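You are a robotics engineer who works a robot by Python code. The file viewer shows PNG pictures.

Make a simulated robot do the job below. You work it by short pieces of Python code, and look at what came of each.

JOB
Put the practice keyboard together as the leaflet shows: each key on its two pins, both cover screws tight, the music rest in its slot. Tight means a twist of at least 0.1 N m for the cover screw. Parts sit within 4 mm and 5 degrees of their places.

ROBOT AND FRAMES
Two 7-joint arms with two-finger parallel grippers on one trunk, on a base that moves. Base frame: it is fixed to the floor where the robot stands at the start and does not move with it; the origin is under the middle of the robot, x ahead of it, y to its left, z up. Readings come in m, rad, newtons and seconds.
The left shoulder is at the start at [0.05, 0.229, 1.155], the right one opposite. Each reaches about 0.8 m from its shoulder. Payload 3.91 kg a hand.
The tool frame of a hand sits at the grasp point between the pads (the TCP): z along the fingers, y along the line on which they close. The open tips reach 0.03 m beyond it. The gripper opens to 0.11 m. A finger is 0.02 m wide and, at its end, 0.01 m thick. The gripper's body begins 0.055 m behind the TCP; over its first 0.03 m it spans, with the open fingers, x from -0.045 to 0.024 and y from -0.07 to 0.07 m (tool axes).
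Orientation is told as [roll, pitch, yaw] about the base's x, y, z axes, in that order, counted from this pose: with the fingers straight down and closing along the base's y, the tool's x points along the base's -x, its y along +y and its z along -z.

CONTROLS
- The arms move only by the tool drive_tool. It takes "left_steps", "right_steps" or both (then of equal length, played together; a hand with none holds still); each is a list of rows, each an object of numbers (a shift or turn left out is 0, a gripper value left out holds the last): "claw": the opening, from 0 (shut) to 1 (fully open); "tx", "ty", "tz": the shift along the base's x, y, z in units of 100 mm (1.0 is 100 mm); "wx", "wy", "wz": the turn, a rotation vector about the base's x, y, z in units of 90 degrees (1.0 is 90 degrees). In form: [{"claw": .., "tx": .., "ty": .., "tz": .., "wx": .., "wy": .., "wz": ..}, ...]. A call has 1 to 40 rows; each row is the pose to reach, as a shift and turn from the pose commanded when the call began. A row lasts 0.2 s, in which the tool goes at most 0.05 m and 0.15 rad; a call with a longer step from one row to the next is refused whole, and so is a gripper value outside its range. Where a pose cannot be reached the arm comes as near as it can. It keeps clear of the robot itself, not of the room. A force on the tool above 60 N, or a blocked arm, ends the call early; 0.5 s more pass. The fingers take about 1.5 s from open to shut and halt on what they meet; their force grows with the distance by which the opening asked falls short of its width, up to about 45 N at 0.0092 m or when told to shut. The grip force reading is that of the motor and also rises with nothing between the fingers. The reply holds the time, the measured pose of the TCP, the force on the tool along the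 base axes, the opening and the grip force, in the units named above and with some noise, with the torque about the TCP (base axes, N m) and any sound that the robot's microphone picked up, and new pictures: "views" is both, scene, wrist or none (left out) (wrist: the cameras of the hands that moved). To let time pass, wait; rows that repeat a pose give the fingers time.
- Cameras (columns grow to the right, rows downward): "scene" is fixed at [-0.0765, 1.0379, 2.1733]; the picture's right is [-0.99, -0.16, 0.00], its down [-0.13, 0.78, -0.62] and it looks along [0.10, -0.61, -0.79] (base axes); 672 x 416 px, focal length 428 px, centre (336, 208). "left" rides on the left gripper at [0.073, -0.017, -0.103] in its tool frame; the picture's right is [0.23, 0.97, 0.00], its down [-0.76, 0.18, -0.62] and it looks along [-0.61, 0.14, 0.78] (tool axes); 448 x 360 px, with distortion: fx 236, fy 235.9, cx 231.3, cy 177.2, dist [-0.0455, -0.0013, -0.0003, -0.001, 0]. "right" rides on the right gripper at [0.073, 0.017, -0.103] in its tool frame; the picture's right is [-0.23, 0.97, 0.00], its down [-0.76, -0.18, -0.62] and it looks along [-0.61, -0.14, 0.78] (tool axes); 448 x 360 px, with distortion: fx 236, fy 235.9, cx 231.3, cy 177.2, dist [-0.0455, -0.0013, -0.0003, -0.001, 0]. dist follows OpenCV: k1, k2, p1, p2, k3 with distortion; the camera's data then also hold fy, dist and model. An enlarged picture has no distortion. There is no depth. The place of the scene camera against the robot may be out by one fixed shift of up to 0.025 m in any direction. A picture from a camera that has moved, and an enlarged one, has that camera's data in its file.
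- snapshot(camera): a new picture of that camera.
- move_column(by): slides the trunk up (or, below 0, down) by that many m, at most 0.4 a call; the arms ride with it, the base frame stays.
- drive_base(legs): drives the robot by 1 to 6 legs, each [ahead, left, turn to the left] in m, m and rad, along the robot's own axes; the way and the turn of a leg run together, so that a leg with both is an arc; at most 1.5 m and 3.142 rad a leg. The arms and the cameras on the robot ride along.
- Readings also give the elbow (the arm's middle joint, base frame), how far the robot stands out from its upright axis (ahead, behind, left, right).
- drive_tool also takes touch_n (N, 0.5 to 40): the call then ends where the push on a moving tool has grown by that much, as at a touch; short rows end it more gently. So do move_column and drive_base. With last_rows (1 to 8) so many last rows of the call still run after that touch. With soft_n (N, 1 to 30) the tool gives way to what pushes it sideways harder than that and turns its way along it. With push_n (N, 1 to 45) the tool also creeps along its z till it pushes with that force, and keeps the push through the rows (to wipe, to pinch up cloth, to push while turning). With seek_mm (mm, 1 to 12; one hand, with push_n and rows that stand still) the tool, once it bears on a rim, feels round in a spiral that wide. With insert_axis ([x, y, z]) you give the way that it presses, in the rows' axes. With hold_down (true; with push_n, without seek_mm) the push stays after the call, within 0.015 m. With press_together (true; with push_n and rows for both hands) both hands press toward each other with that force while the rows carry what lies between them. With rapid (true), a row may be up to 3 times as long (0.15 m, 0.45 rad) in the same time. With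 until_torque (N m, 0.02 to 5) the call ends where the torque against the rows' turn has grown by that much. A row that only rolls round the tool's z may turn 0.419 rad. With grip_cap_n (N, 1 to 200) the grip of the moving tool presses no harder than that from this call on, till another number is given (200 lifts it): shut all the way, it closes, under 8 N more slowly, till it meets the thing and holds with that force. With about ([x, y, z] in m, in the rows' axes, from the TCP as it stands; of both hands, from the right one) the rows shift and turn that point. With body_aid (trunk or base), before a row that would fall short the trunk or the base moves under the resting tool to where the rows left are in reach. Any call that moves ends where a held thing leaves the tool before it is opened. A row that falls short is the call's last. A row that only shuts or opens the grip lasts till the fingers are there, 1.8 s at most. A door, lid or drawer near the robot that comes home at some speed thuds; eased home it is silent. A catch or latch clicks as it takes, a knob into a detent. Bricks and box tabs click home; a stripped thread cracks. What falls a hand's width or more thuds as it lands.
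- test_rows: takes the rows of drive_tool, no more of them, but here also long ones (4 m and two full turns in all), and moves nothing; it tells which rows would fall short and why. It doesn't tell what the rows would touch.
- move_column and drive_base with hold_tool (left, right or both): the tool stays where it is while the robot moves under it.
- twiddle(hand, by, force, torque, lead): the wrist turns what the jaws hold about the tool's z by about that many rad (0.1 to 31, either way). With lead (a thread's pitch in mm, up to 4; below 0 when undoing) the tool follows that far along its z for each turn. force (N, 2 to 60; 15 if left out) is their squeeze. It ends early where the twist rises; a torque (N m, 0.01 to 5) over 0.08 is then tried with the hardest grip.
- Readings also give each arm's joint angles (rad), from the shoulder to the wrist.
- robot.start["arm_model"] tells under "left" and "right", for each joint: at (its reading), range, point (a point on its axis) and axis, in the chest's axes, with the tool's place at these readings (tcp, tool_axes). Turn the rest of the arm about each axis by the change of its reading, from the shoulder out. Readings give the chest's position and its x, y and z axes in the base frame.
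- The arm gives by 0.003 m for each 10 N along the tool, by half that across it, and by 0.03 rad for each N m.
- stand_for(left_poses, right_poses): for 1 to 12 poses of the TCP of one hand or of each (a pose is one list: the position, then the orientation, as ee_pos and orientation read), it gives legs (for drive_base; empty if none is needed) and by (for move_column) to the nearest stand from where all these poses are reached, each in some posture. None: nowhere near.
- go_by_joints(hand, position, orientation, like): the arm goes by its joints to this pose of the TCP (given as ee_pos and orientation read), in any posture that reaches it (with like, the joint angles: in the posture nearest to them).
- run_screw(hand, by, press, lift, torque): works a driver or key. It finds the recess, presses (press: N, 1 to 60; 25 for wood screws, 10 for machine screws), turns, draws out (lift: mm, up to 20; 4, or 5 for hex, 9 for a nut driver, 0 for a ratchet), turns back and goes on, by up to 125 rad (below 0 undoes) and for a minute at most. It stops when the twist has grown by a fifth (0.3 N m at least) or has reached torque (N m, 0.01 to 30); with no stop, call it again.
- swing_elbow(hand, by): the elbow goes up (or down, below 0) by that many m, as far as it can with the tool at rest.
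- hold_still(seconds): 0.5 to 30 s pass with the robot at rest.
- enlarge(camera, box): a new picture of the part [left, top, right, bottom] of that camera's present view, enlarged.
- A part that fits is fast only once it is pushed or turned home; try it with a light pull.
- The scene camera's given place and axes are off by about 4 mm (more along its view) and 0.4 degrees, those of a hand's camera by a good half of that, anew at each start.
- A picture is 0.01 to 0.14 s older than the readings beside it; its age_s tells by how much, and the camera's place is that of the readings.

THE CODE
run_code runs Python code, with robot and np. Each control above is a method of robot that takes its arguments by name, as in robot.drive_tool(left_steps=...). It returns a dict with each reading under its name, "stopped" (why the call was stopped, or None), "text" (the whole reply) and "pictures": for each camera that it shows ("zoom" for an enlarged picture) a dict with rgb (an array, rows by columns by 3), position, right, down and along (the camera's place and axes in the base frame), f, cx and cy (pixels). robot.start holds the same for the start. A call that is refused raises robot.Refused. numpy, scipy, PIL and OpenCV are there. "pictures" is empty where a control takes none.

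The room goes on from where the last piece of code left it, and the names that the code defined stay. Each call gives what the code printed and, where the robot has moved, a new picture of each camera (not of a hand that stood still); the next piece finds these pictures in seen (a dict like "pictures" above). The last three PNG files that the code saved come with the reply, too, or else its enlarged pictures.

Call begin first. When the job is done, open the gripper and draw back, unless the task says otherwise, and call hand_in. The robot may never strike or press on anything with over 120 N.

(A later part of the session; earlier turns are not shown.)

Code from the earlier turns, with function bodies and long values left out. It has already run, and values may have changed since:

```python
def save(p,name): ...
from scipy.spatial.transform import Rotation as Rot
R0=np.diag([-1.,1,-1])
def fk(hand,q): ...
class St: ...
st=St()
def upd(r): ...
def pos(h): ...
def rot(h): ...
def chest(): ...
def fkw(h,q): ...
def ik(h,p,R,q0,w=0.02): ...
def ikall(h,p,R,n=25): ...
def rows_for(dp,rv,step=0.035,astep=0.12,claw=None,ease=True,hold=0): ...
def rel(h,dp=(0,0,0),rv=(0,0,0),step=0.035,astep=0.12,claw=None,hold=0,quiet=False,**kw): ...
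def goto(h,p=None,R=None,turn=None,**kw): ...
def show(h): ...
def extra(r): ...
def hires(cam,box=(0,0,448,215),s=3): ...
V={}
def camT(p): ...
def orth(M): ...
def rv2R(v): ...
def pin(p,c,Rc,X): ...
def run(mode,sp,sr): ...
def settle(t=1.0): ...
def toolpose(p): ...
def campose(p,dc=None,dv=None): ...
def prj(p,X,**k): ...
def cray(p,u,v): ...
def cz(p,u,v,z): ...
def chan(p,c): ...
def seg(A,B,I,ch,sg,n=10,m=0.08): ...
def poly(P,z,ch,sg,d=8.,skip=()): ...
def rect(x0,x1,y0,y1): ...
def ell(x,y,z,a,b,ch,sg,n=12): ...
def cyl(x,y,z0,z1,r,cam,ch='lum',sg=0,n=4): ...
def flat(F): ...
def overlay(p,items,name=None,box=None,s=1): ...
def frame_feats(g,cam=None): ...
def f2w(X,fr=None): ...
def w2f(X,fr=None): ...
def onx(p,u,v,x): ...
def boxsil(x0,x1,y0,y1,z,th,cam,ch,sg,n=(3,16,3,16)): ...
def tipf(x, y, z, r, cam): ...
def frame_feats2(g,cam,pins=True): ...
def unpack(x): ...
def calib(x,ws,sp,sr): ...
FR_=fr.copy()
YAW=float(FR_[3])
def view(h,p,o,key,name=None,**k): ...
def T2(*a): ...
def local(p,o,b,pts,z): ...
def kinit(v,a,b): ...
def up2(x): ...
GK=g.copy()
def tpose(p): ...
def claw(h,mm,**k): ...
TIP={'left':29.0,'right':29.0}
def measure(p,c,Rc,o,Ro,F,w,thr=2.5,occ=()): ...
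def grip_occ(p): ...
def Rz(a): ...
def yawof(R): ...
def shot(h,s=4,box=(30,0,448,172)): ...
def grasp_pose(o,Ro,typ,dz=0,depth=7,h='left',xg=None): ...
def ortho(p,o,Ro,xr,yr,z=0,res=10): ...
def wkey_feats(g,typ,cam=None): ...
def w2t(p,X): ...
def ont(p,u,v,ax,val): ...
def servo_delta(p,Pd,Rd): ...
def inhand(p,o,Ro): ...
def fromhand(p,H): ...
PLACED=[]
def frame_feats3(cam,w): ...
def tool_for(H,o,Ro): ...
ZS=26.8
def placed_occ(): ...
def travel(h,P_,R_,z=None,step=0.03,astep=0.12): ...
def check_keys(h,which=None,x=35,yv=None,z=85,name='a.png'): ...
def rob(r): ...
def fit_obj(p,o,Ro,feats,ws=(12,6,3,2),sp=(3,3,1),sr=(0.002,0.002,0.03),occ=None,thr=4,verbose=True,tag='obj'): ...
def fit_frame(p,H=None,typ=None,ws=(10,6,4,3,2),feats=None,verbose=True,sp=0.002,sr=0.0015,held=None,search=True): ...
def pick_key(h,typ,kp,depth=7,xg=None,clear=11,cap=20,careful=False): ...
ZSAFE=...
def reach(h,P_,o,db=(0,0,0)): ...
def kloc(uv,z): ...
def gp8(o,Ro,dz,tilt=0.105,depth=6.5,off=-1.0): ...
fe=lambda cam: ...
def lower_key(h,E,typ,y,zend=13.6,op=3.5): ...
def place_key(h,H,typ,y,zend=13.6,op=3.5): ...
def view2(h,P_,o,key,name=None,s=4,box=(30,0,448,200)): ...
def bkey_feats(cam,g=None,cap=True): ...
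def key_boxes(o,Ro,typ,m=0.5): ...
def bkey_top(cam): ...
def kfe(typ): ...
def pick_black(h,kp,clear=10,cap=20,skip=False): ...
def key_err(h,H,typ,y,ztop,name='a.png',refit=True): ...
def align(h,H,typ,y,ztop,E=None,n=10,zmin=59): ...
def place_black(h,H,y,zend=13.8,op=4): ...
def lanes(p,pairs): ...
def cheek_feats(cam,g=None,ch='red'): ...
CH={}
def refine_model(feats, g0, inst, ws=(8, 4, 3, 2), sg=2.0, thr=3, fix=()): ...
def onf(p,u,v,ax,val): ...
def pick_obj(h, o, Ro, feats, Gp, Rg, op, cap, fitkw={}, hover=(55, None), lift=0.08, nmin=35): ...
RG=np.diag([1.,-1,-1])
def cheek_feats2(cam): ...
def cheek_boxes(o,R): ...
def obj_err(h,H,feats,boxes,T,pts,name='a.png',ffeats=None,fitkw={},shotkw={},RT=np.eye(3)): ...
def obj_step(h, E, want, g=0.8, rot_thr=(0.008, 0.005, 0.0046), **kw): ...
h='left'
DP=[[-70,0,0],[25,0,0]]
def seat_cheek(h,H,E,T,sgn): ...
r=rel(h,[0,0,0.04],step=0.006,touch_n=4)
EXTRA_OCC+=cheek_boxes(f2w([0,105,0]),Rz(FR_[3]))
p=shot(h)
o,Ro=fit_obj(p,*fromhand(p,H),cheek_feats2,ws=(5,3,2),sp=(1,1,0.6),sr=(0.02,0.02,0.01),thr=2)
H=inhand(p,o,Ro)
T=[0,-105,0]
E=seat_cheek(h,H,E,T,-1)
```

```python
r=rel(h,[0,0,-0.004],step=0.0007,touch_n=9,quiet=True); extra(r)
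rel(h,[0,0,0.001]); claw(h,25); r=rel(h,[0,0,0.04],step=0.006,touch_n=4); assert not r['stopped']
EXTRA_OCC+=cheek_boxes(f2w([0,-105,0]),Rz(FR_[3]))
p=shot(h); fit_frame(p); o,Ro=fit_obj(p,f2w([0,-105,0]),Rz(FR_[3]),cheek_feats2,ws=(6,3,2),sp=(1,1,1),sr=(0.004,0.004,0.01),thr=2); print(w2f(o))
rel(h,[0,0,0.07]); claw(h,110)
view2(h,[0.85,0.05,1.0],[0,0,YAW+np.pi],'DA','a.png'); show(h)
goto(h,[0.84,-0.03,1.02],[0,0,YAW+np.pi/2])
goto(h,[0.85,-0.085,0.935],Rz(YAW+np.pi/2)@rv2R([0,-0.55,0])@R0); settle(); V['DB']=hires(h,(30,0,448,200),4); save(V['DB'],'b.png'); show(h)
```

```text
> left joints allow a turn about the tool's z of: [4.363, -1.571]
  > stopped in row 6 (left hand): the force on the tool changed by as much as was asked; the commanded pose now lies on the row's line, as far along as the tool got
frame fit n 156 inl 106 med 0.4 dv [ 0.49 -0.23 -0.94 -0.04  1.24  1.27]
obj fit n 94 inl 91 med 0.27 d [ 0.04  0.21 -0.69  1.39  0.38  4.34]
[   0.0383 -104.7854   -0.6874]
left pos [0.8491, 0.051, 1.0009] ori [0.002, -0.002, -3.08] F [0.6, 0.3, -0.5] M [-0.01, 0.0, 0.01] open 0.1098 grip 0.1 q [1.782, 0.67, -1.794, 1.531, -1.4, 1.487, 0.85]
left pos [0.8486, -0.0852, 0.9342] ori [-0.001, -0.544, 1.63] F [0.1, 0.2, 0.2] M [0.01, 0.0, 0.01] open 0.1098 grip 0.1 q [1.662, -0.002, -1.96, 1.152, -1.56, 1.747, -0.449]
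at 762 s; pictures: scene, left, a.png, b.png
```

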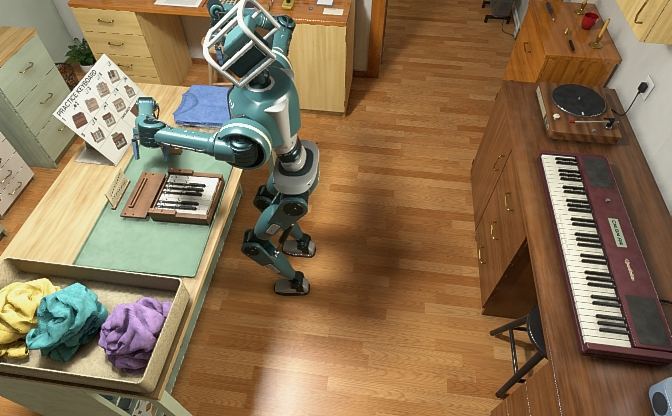

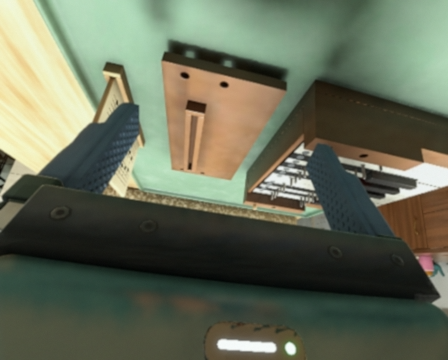

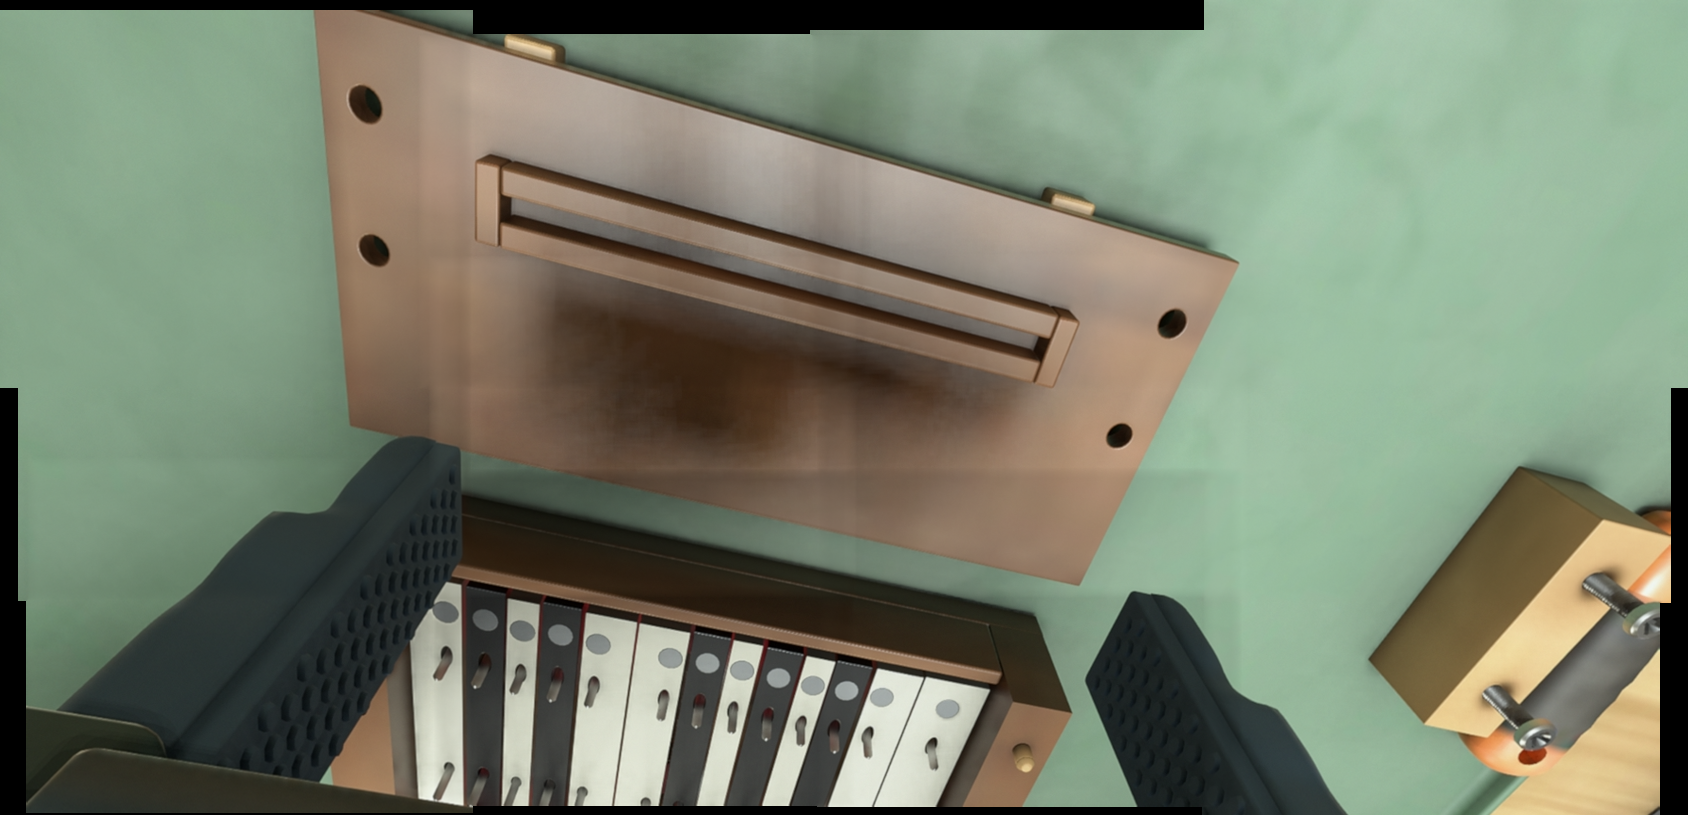

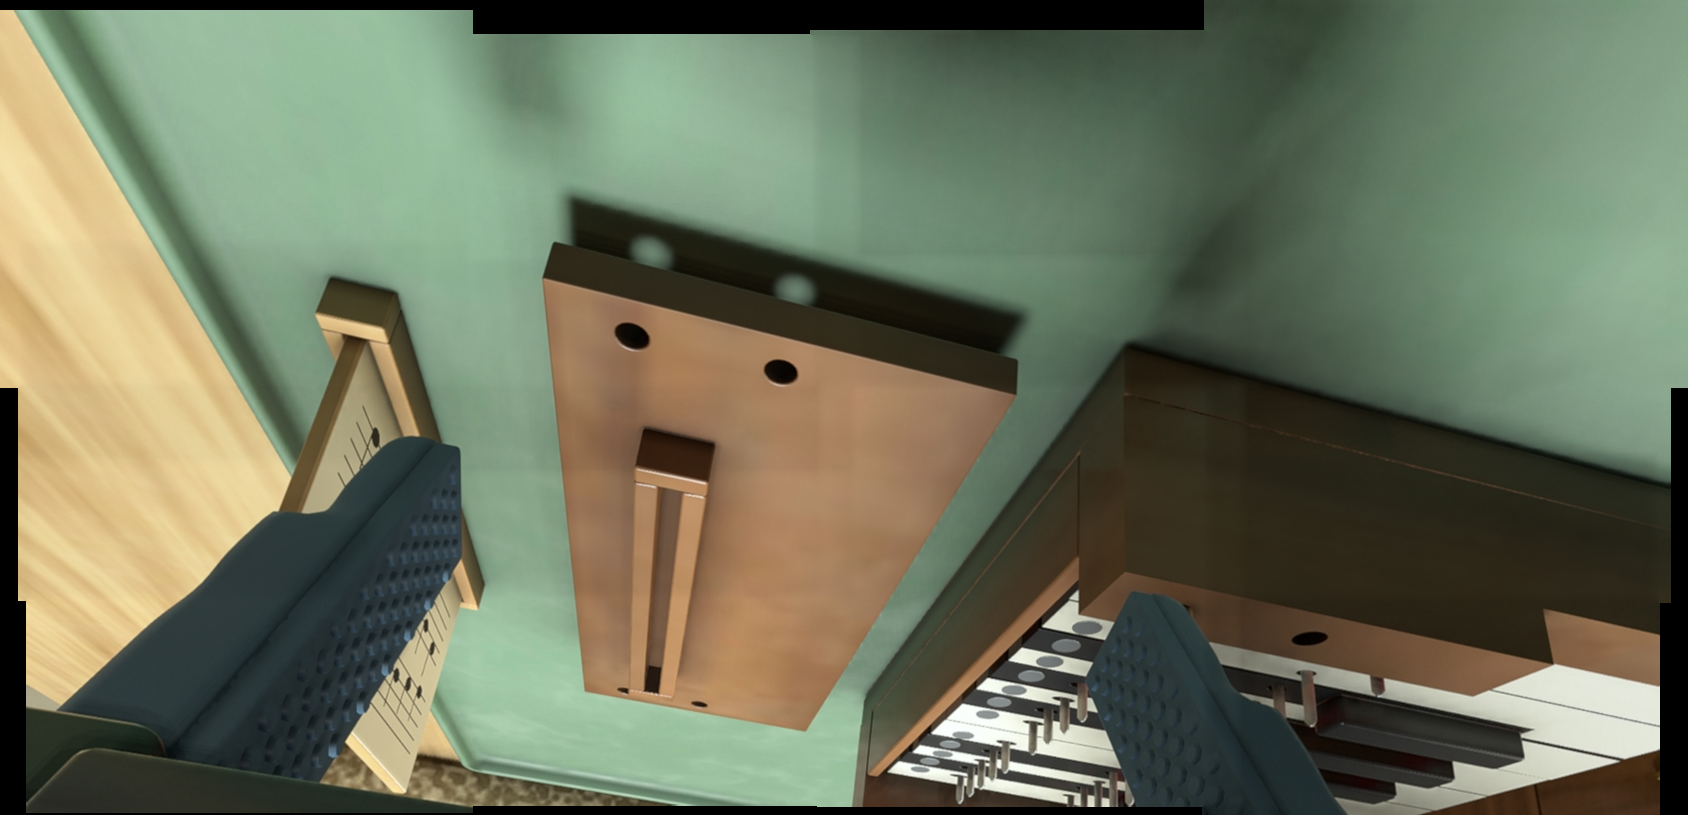

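```python
rel(h,[0,0,0.07]); goto(h,[0.83,0.0,1.01],[0,0,YAW+np.pi/2])
GV=np.array([-50,50,115,3.4,32,12,30,77,12,18,24,71.])
def cover_feats(cam,g=None):
    x0,x1,hw,r,xd,s0,s1,sw,sh_,i0,i1,iw=GV if g is None else g
    F=[seg([x0,-hw,0],[x0,hw,0],[1,0,0],'rgb',0,46,.02),seg([x1,-hw,0],[x1,hw,0],[-1,0,0],'rgb',0,46,.02)]
    for s in (1,-1):
        F+=[seg([x0,s*hw,0],[x1,s*hw,0],[0,-s,0],'rgb',0,16,.04),ell(0,s*105,0,r,r,'lum',-1,14),ell(xd,s*105,0,r,r,'lum',-1,14)]
        F+=[seg([s0,s*sw,sh_],[s1,s*sw,sh_],[0,-s,0],'lum',1,8,.12),seg([i0,s*iw,sh_],[i1,s*iw,sh_],[0,s,0],'lum',1,3,.25)]
    F+=[seg([s0,-sw,sh_],[s0,sw,sh_],[1,0,0],'lum',1,24,.04),seg([s1,-sw,sh_],[s1,sw,sh_],[-1,0,0],'lum',1,24,.04),seg([i0,-iw,sh_],[i0,iw,sh_],[-1,0,0],'lum',1,24,.04),seg([i1,-iw,sh_],[i1,iw,sh_],[1,0,0],'lum',1,24,.04)]
    return F
o0=f2w([186,-0.4,6.0]); R0_=Rz(0.0575)
inst=[]
for v in ('FA','FB','DA','DB','CB','CC','CA'):
    o,R=fit_obj(V[v],o0,R0_,lambda cam:cover_feats(cam)[:5]+cover_feats(cam)[7:10],ws=(20,10,5,3),sp=(3,3,2)); inst.append((V[v],o,R))
g,poses=refine_model(cover_feats,GV,inst,ws=(6,4,3,2)); print(g.round(2))
for o,R in poses: print(o,w2f(o).round(1),yawof(R))
p=V['DA']; o,R=poses[2]; overlay(p,[(prj(p,o+flat(cover_feats(None,g))[0]@R.T/1000),(0,255,255))],'a.png',box=(280,0,1280,620),s=1.6)
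p=V['DB']; o,R=poses[3]
def onl(p,u,v,o,R,ax,val):
    c,d=cray(p,u,v); a=(c-o)@R*1000; b=d@R; return (a+b*(val-a[ax])/b[ax]).round(1)
print(onl(p,554,243,o,R,1,-115),onl(p,1017,360,o,R,1,-115))
```

```text
obj fit n 167 inl 144 med 0.27 d [-1.21  0.27  2.2   0.18  2.14  0.67]
obj fit n 180 inl 147 med 0.22 d [ 0.27  0.7   1.41 -2.89  0.81 -1.22]
obj fit n 171 inl 98 med 0.31 d [-1.73 -0.67  3.28  0.4  -2.26  1.02]
obj fit n 177 inl 157 med 0.17 d [-0.48  0.4   1.24  0.7  -0.77  0.09]
obj fit n 88 inl 65 med 0.23 d [-0.93  0.76  1.46  0.28  0.06  0.39]
obj fit n 74 inl 55 med 0.18 d [-1.44 -0.41  1.07 -0.   -0.08 -1.42]
obj fit n 155 inl 147 med 0.15 d [-0.17  1.08  2.35  2.32  2.16  1.69]
[-49.69  49.78 114.98   3.62  31.94  11.33  28.37  75.97  11.41  16.72  23.19  70.92]
[0.8464 0.0601 0.8492] [184.5  -0.1   8.5] 0.05871147108209877
[0.8479 0.0607 0.8483] [186.1   0.3   7.5] 0.058152476778180646
[0.8465 0.0592 0.8501] [184.5  -1.1   9.4] 0.058647829732970155
[0.8474 0.0594 0.8486] [185.5  -0.9   7.9] 0.05760332320371328
[0.8467 0.0594 0.8505] [184.8  -0.9   9.8] 0.057407918413808386
[0.8462 0.0594 0.8479] [184.3  -0.8   7.1] 0.056254686646879916
[0.8472 0.0604 0.8501] [185.3   0.1   9.3] 0.05754410490497733
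[  49.3 -115.    -9.1] [ -49.4 -115.    -9.3]
at 764 s; pictures: scene, left, a.png
```

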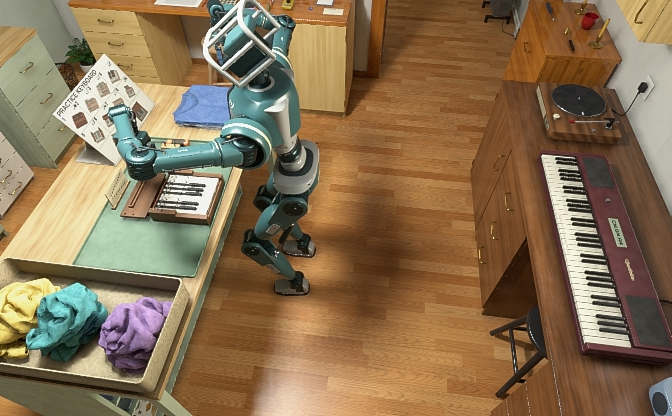

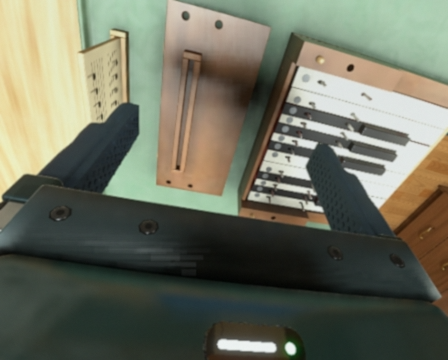

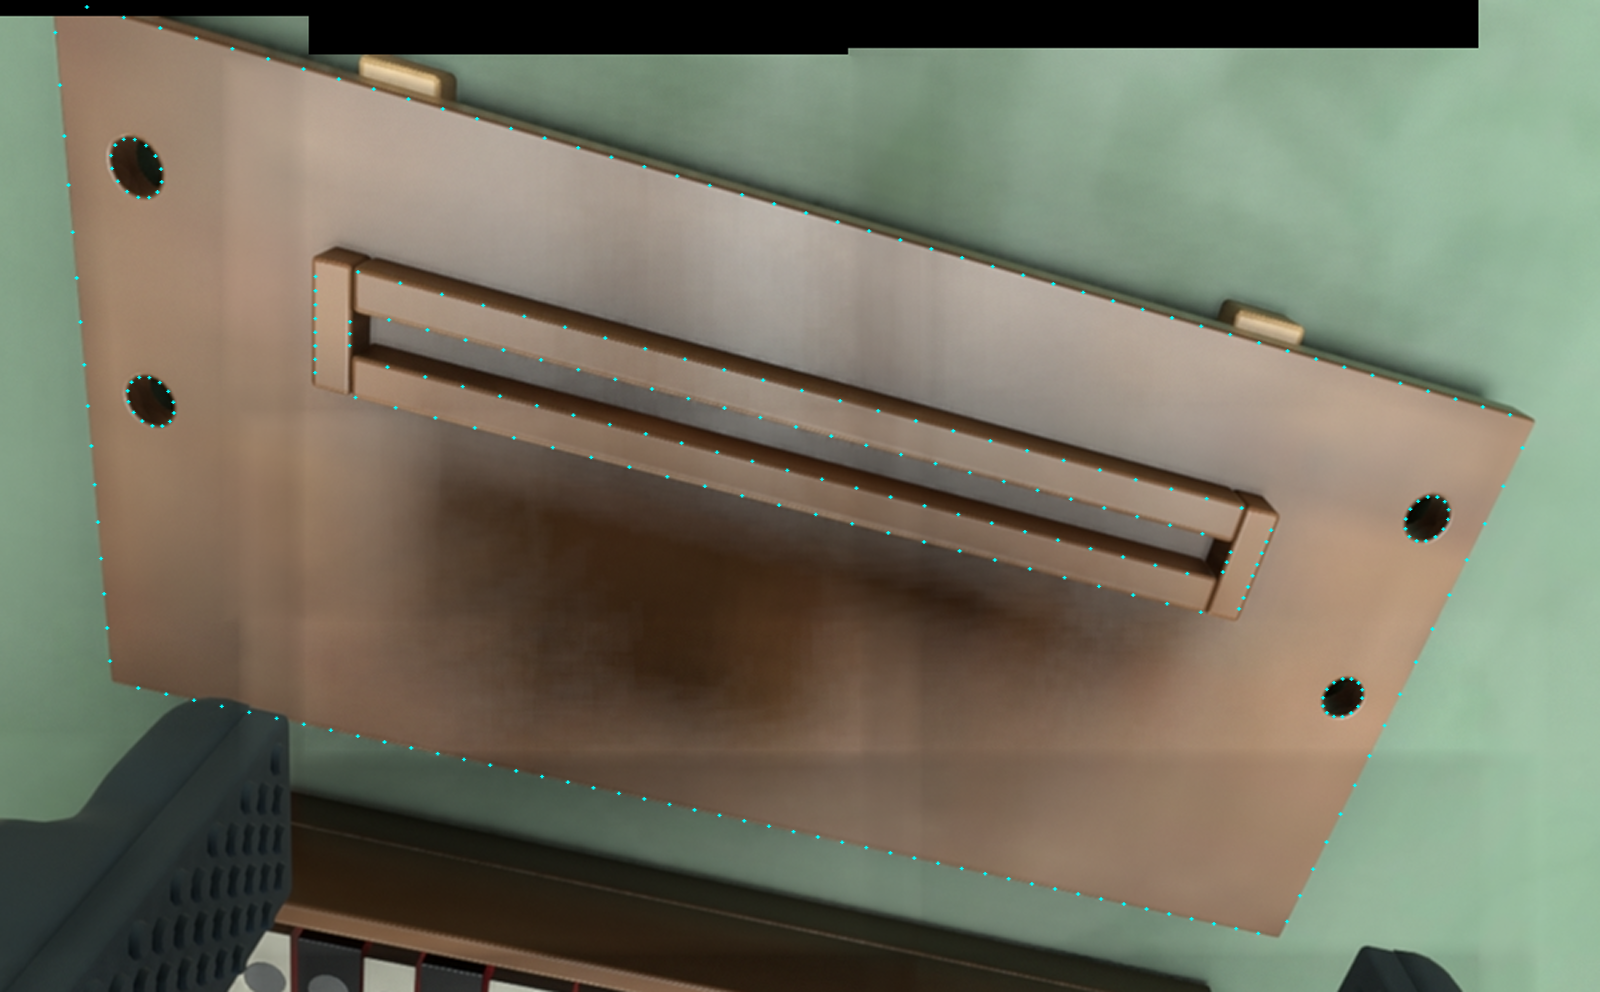

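```python
GV=g.copy(); GV[[0,1]]=[-49.75,49.75]
RGV=np.array([[0,-1,0],[-1,0,0],[0,0,-1.]]).T
CV=(np.array([0.847,0.0598,0.8492]),Rz(0.0577))
def pick_obj(h,o,Ro,feats,Gp,Rg,op,cap,fitkw={},hover=(55,None),lift=0.08,nmin=35):
    gp=lambda dz:(o+Ro@np.array(Gp)/1000+[0,0,dz/1000]-Ro@Rg[:,2]*TIP[h]/1000,Ro@Rg)
    kw=dict(ws=(20,12,6,3,2),sp=(3,3,1.0),thr=3); kw.update(fitkw)
    claw(h,op,grip_cap_n=cap); travel(h,*gp(hover[0]),z=max(ZSAFE,gp(hover[0])[0][2]+0.02))
    p=shot(h); o,Ro=fit_obj(p,o,Ro,feats,**kw); overlay(p,[(p['pts_obj'],(0,255,255))],'b.png'); assert p['q_obj'][0]>nmin
    r=rel(h,*servo_delta(p,*gp(hover[1])),step=0.005,touch_n=5); assert not r['stopped']
    p=shot(h); o,Ro=fit_obj(p,o,Rz(yawof(Ro)),feats,**kw); overlay(p,[(p['pts_obj'],(0,255,255))],'a.png')
    dp,rv=servo_delta(p,*gp(0)); print('last move',dp*1000,rv*1000); assert np.linalg.norm(dp[:2])<0.003 and p['q_obj'][0]>nmin and abs(dp[2]+hover[1]/1000)<0.004
    r=rel(h,dp,rv*0.7,step=0.003,touch_n=4); assert not r['stopped']
    claw(h,0,grip_cap_n=cap); p=shot(h); o,Ro=fit_obj(p,o,Rz(yawof(Ro)),feats,**kw); H=inhand(p,o,Ro); show(h); print('gripped',H[0]*1000,Rot.from_matrix(H[1]@Rg).as_rotvec()*1000)
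    if not lift: return H
    rel(h,[0,0,0.012],step=0.003); rel(h,[0,0,lift-0.012],step=0.012); p=shot(h); show(h)
    o,Ro=fit_obj(p,*fromhand(p,H),feats,sp=(1,1,0.6),sr=(0.02,0.02,0.01),thr=3); H=inhand(p,o,Ro); print('in hand',H[0]*1000,Rot.from_matrix(H[1]@Rg).as_rotvec()*1000)
    overlay(p,[(p['pts_obj'],(0,255,255))],'a.png'); return H
H=pick_obj(h,*CV,cover_feats,[0,-24,-8.0],RGV,110,45,hover=(60,26),lift=0.075)
```

```text
obj fit n 128 inl 89 med 0.39 d [-0.61  1.38  0.55  1.02 -2.07 -1.16]
obj fit n 95 inl 56 med 0.58 d [ 0.97 -0.7   0.19  0.96 -0.94 -2.12]
last move [  0.0093  -0.4137 -25.8185] [ 3.8891  6.4144 -7.1586]
obj fit n 56 inl 34 med 0.53 d [ 0.03 -0.33 -1.01  0.21  1.3   0.14]
left pos [0.8494, 0.0357, 0.8716] ori [0.002, 0.004, 1.625] F [-0.3, -0.4, 1.2] M [0.02, 0.07, 0.01] open 0.0992 grip 45.1 q [1.581, 0.595, -1.92, 1.477, -1.524, 1.229, -0.696]
gripped [-23.7513  -0.179   21.8376] [ 0.3805 -5.9492 -0.0346]
left pos [0.8482, 0.0337, 0.9453] ori [0.001, 0.0, 1.626] F [1.4, 0.7, -2.0] M [-0.01, 0.0, -0.01] open 0.0992 grip 45.1 q [1.703, 0.627, -1.857, 1.531, -1.452, 1.37, -0.689]
obj fit n 55 inl 38 med 0.39 d [-0.07  0.04  0.34  4.73  2.07  1.11]
in hand [-23.7942  -0.11    21.5001] [ -1.6817 -10.6794  -1.1532]
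at 777 s; pictures: scene, left, b.png, a.png
```

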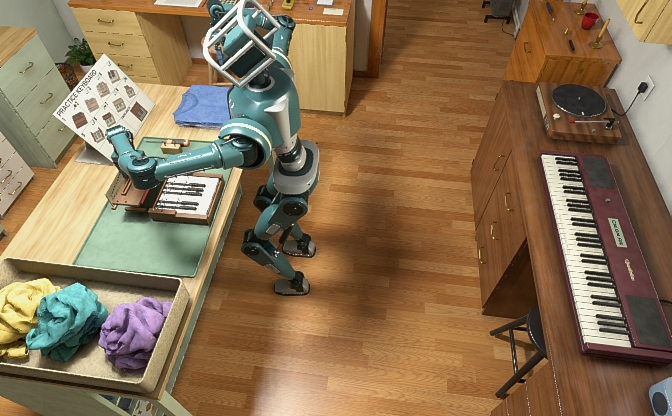

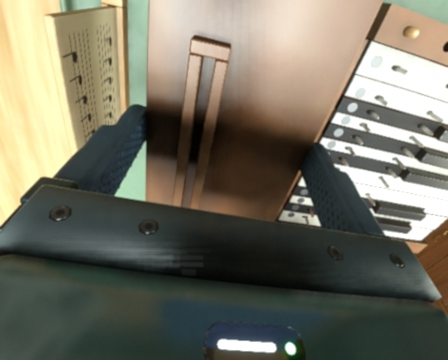

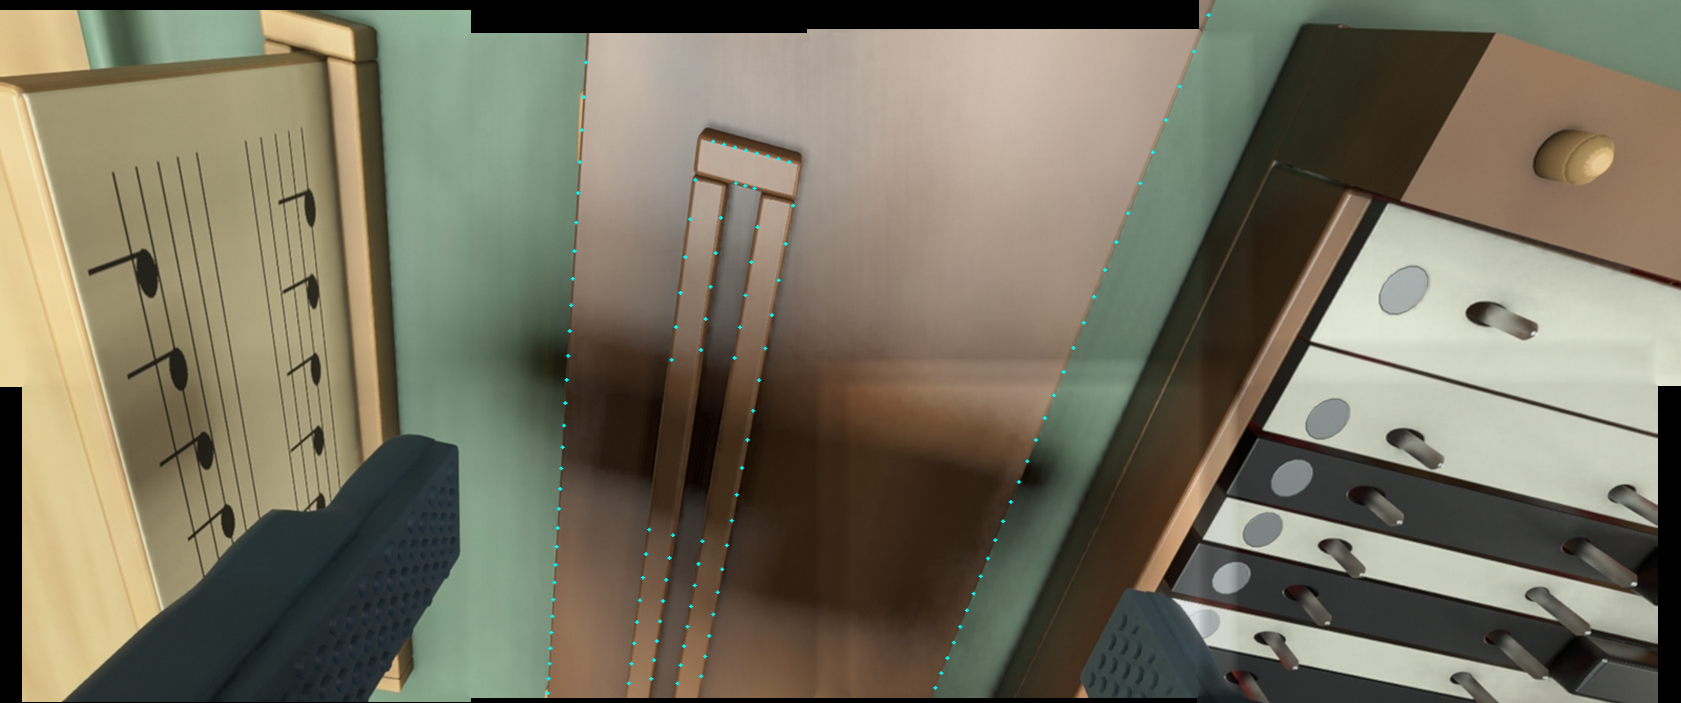

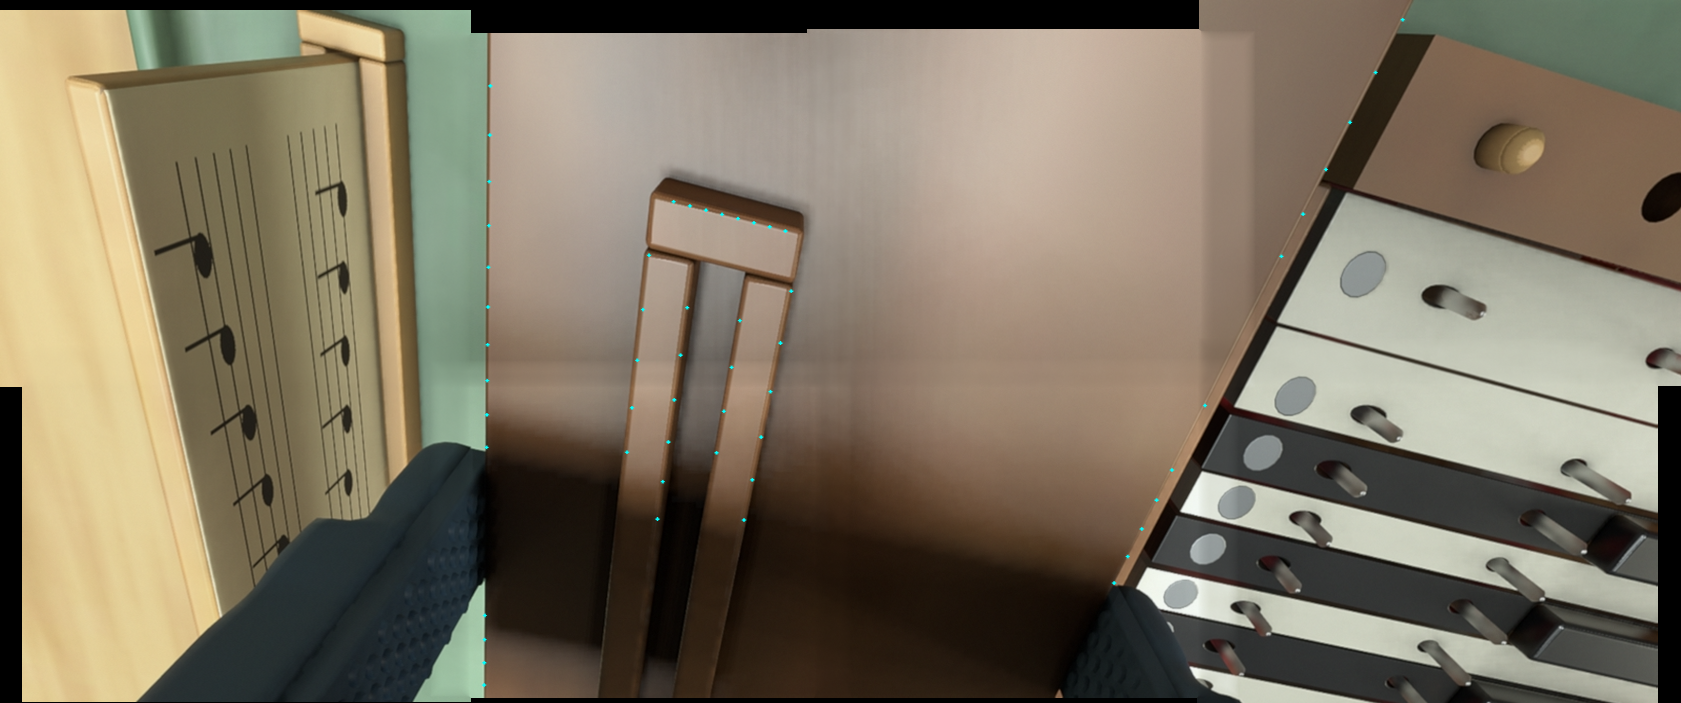

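```python
# offsets of the seated keys, from the side view and earlier checks
KOFF={82.25:(0.83,0.23,3e-3),58.75:(-0.65,0.22,1e-3),35.25:(-0.24,0.05,2.5e-3),11.75:(-0.27,0.27,2e-3),-11.75:(0.33,0.23,0.5e-3),-35.25:(-0.28,0.18,-6.5e-3),-58.75:(0.15,-0.1,-1e-3),-82.25:(0.58,0.2,-1.5e-3)}
def shift(F,d,a=0.):
    R=Rz(a); return [(f[0]@R.T+np.array(d),f[1]@R.T,f[2]@R.T,f[3],f[4]) for f in F]
def key_lm(cam):
    F=[]
    for t,y in PLACED:
        if t=='B':
            F+=shift([seg([-78.8,-4,9.2],[-78.8,4,9.2],[1,0,0],'lum',-1,4)],[22.5,y,27]) if cam[0]>-50 else []
        else:
            dx,dy,a=KOFF[y]; K=wkey_feats(GK,t)
            K=[K[4],K[2],K[3],K[8]]+([K[0]] if t in('C','H') else [])+([K[1]] if t in('E','H') else [])
            F+=shift(K,[22+dx,y+dy-0.1,27.1],a)
    return F
def frame_feats4(cam,w):
    F=frame_feats3(cam,w)[16:]+key_lm(cam)
    for s in (1,-1): F+=shift(cheek_feats2(cam-[0,105*s,0]),[0.15,105*s,0])
    return F
def cover_boxes(o,R): return [(o,R,(-50.5,-115.5,-9.5),(50.5,115.5,0.5)),(o,R,(-51.5,-95,-24),(-40,95,0)),(o,R,(11,-76.5,0),(29,76.5,12))]
EXTRA_OCC[:]=[(o_,R_,np.array(lo)+1.0,np.array(hi)-1.0) for o_,R_,lo,hi in cheek_boxes(f2w([0,105,0]),Rz(FR_[3]))+cheek_boxes(f2w([0,-105,0]),Rz(FR_[3]))]
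def placed_occ():
    out=[]
    for t,y in PLACED: out+=key_boxes(f2w([22,y,ZS]),Rz(FR_[3]),t,m=-0.6)[:1 if t=='B' else 2]+([(f2w([22,y,ZS]),Rz(FR_[3]),(-77,-5,0),(-17,5,8.5))] if t=='B' else [])
    return out
p=shot(h); fit_frame(p,H,None,held=cover_boxes,feats=frame_feats4); overlay(p,[(p['pts_frame'],(0,255,255))],'b.png')
T=[60,0,55]; DP=[[32,105,-9],[32,-105,-9]]
goto(h,*tool_for(H,f2w([60,0,86]),Rz(FR_[3])),step=0.012)
E=obj_err(h,H,cover_feats,cover_boxes,T,DP,ffeats=frame_feats4); print(E['p']['dv']*1000)
```

```text
frame fit n 239 inl 176 med 0.38 dv [-0.28  1.14  0.69 -3.45 -3.93  0.11]
fq (78, 123) 39 err [ 0.56  2.98 30.74] [ 0.66  2.98 30.58] rot [0.7 3.  0.5] slip [ 0.02  0.04 -0.09] F [-0.2, 0.8, -1.1]
[ 0.4936 -0.2088 -0.9439 -1.3253  2.9724  1.1529]
at 780 s; pictures: scene, left, b.png, a.png
```

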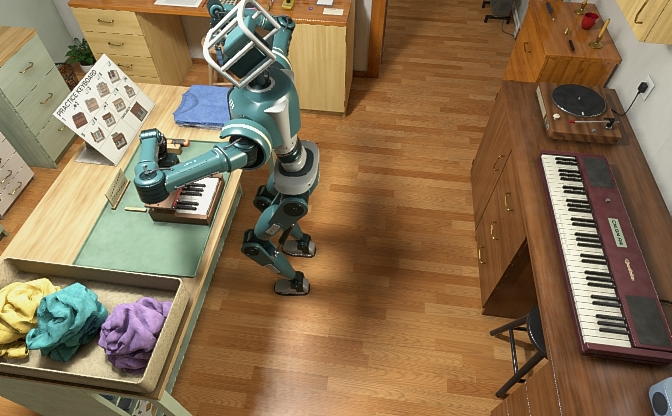

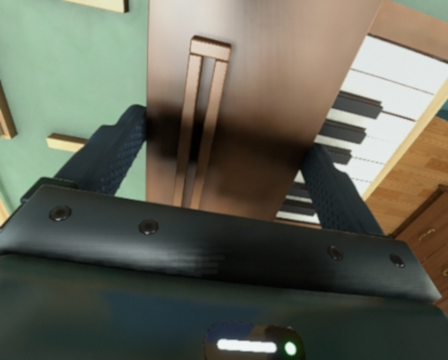

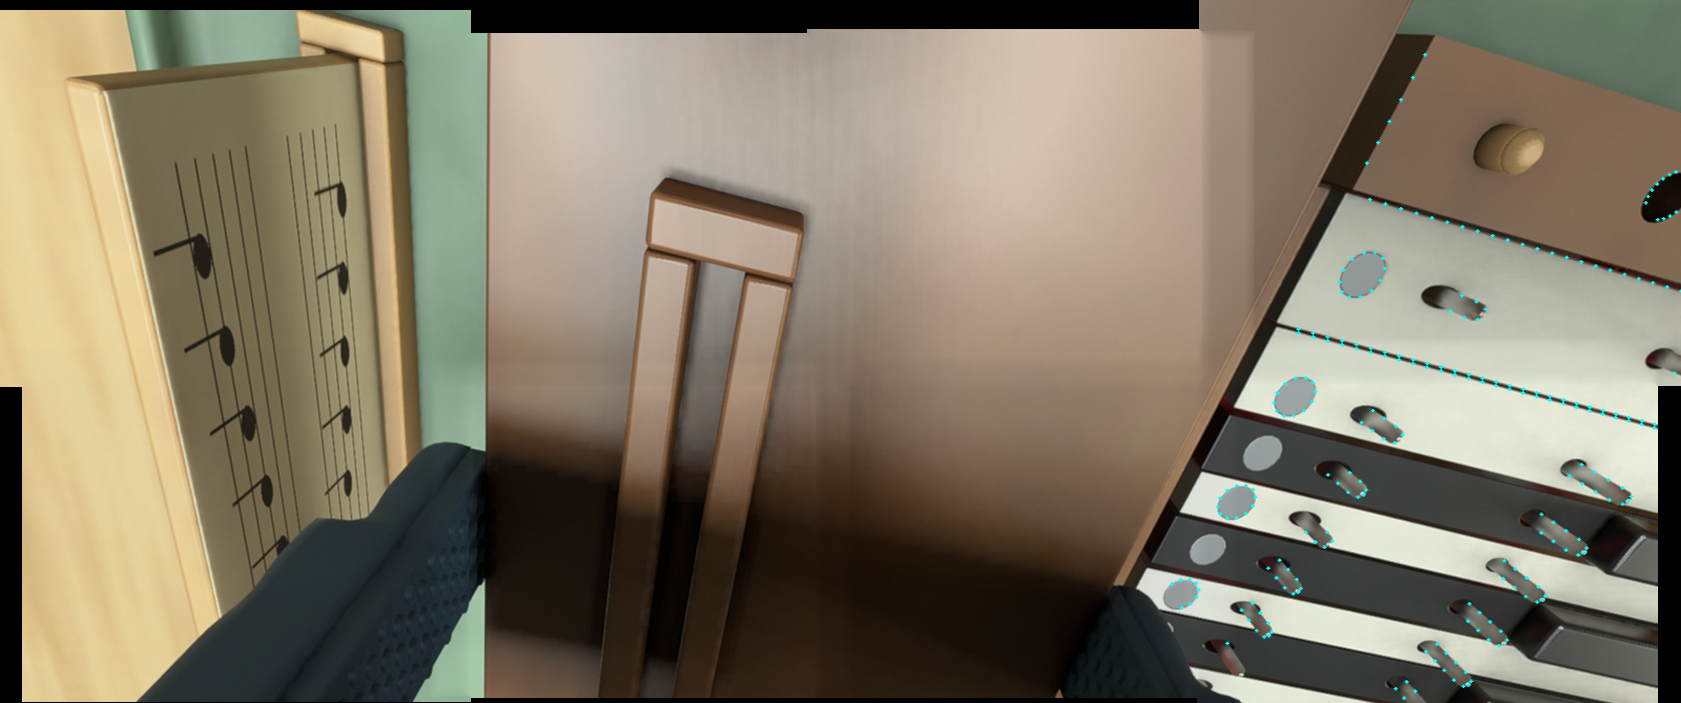

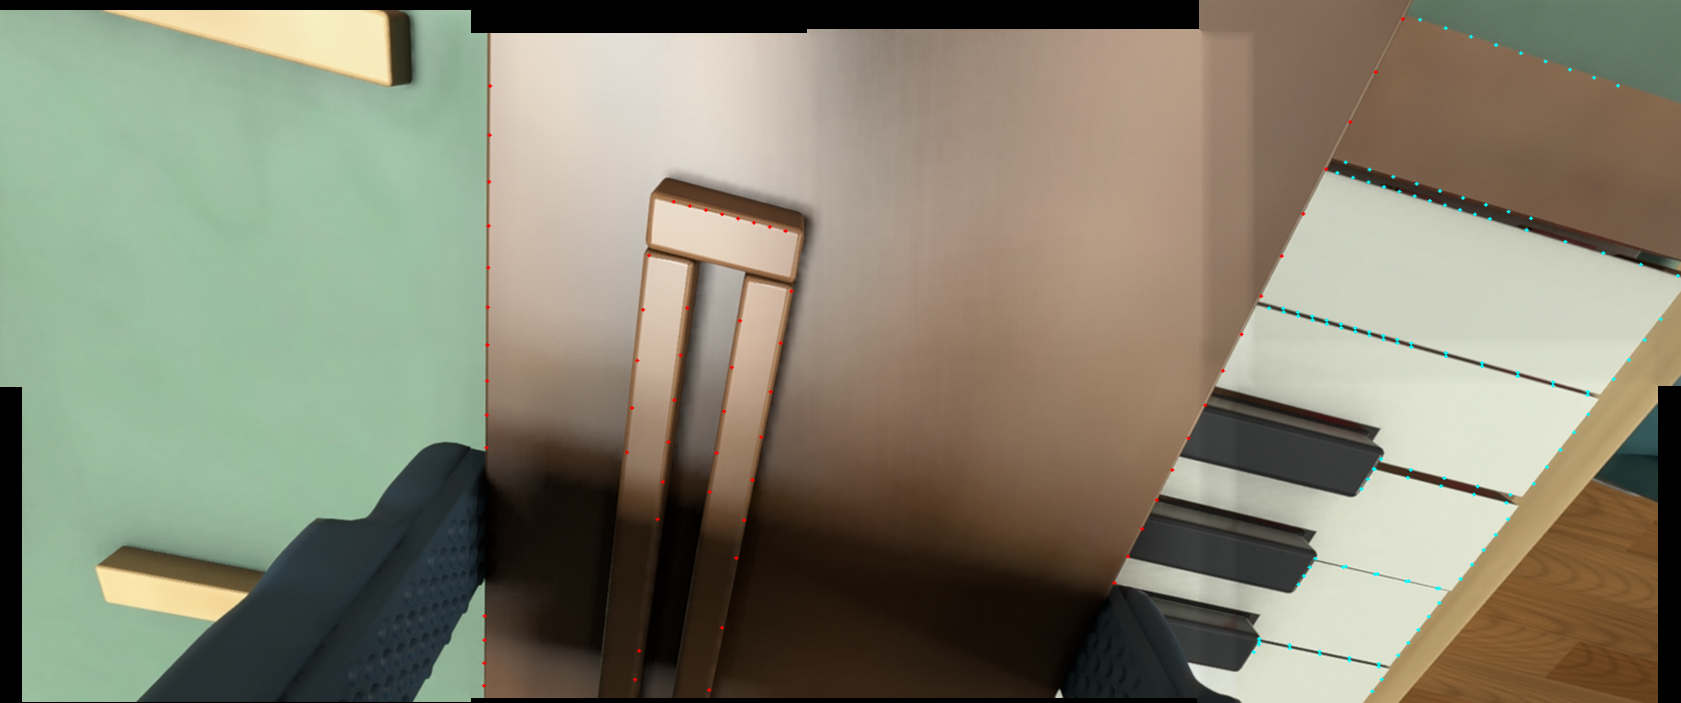

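```python
r=obj_step(h,E,[0,0,19],step=0.003,touch_n=3); E=obj_err(h,E['H'],cover_feats,cover_boxes,T,DP,ffeats=frame_feats4,name=None)
Pr=f2w([60,-205,100]); Rr=Rz(YAW+np.pi/2)@rv2R([0,-0.72,0])@R0
sols=ikall('right',Pr+[0,-0.08,0.08],Rr,20)
for q,m in sols: print(q.round(2),round(m,2),fkw('right',q)[2][3].round(2))
show('right')
```

```text
fq (77, 121) 39 err [-0.13 -0.2  19.3 ] [-0.15 -0.2  18.84] rot [ 2.2  1.4 -0.1] slip [ 0.01  0.04 -0.07] F [0.6, 0.1, -1.4]
[ 1.64  0.95 -1.65  2.1  -1.18  0.89  2.58] 0.41 [ 0.61 -0.63  1.17]
[ 1.21  0.9  -1.14  2.1   1.76 -1.15 -0.47] 0.41 [ 0.61 -0.62  1.1 ]
[-0.86  2.42  0.72  2.1  -0.53  0.52  2.08] 0.15 [ 0.61 -0.58  1.31]
right pos [0.6682, -0.5895, 1.0998] ori [0.0, -0.001, 0.046] F [0.0, -0.1, 0.0] M [-0.01, -0.02, -0.02] open 0.1102 grip 0.0 q [1.923, 1.627, -1.457, 2.053, -1.36, 1.99, -2.669]
at 782 s; pictures: scene, left, 3098_zoom.png, 3099_zoom.png, 3100_zoom.png
```

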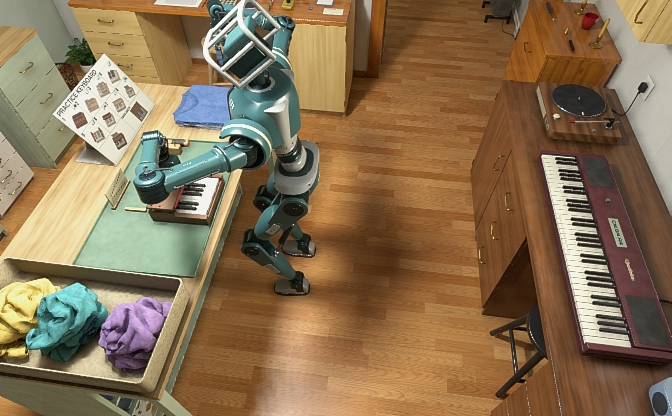

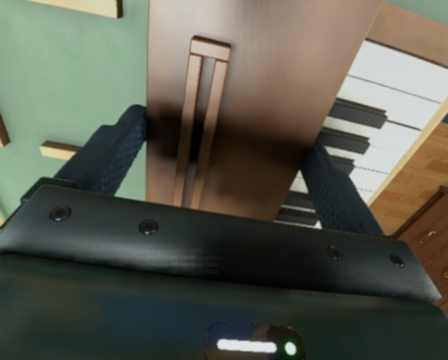

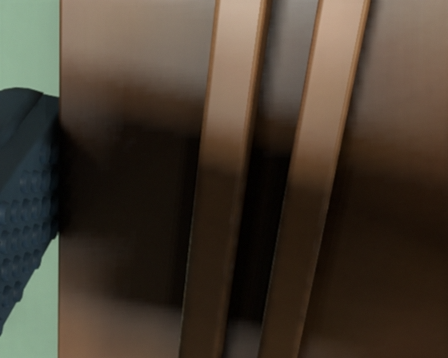

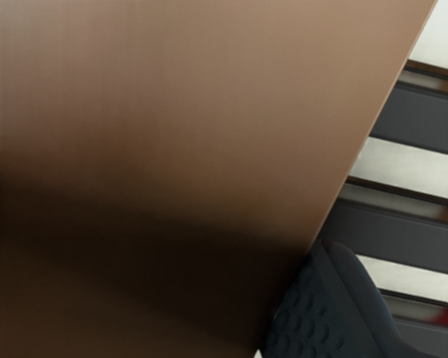

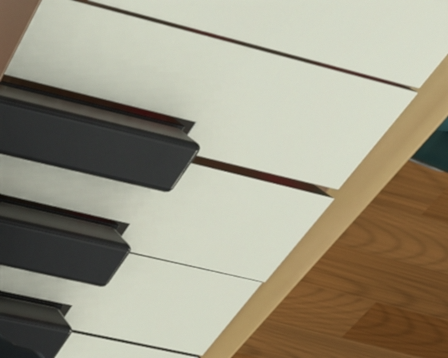

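```python
E=obj_err(h,E['H'],cover_feats,cover_boxes,T,DP,ffeats=frame_feats4)
print({k:(v if k not in ('p',) else None) for k,v in E.items()})
```

```text
fq (75, 121) 43 err [-0.18 -0.15 19.52] [-0.03 -0.15 19.08] rot [ 2.1 -1.4  0.7] slip [ 0.02  0.1  -0.04] F [-0.5, -0.4, -1.0]
{'p': None, 'H': (array([-0.0237,  0.0001,  0.0213]), array([[-0.0023, -0.9999,  0.0118],
       [-1.    ,  0.0023,  0.003 ],
       [-0.003 , -0.0118, -0.9999]])), 'err': array([[-0.177 , -0.1464, 19.5166],
       [-0.0334, -0.1459, 19.0785]]), 'e': array([ 0.0021, -0.0014,  0.0007]), 'mid': array([0.7539, 0.0548, 0.9061]), 'o': array([0.722 , 0.0529, 0.915 ]), 'R': array([[ 0.9983, -0.0581, -0.0012],
       [ 0.0581,  0.9983, -0.0022],
       [ 0.0014,  0.0021,  1.    ]])}
at 783 s; pictures: scene, a.png
```

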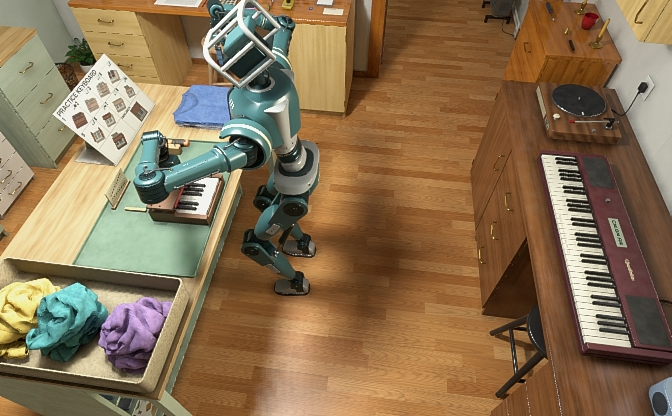

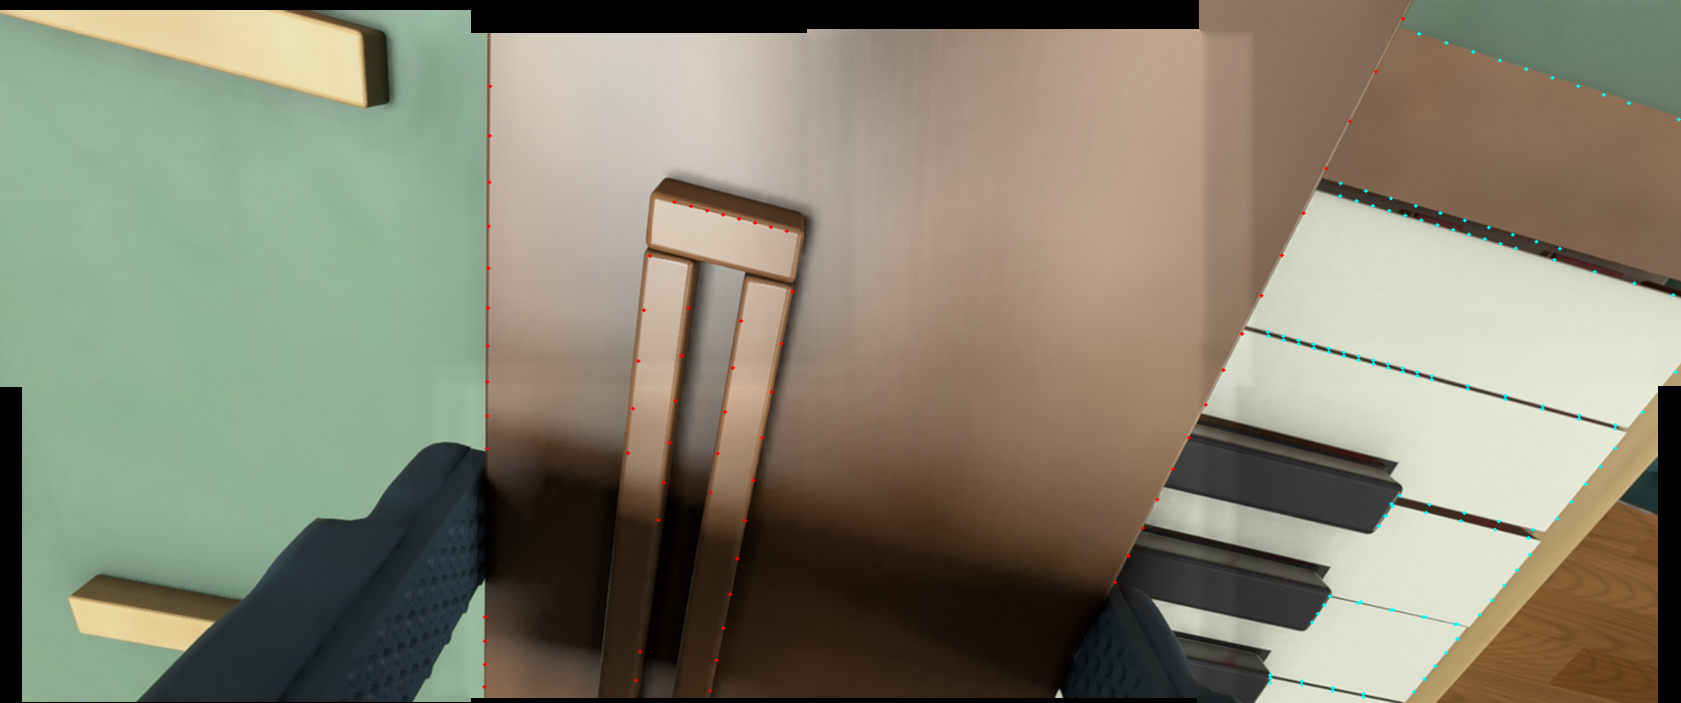

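```python
r=obj_step(h,E,[0,0,12],touch_n=3)
E=obj_err(h,E['H'],cover_feats,cover_boxes,T,DP,ffeats=frame_feats4)
```

```text
fq (86, 107) 41 err [ 0.74 -0.32 13.15] [ 0.83 -0.32 13.02] rot [ 0.6 -4.   0.4] slip [-0.   -0.02 -0.05] F [0.3, 0.1, -2.4]
at 784 s; pictures: scene, left, a.png
```

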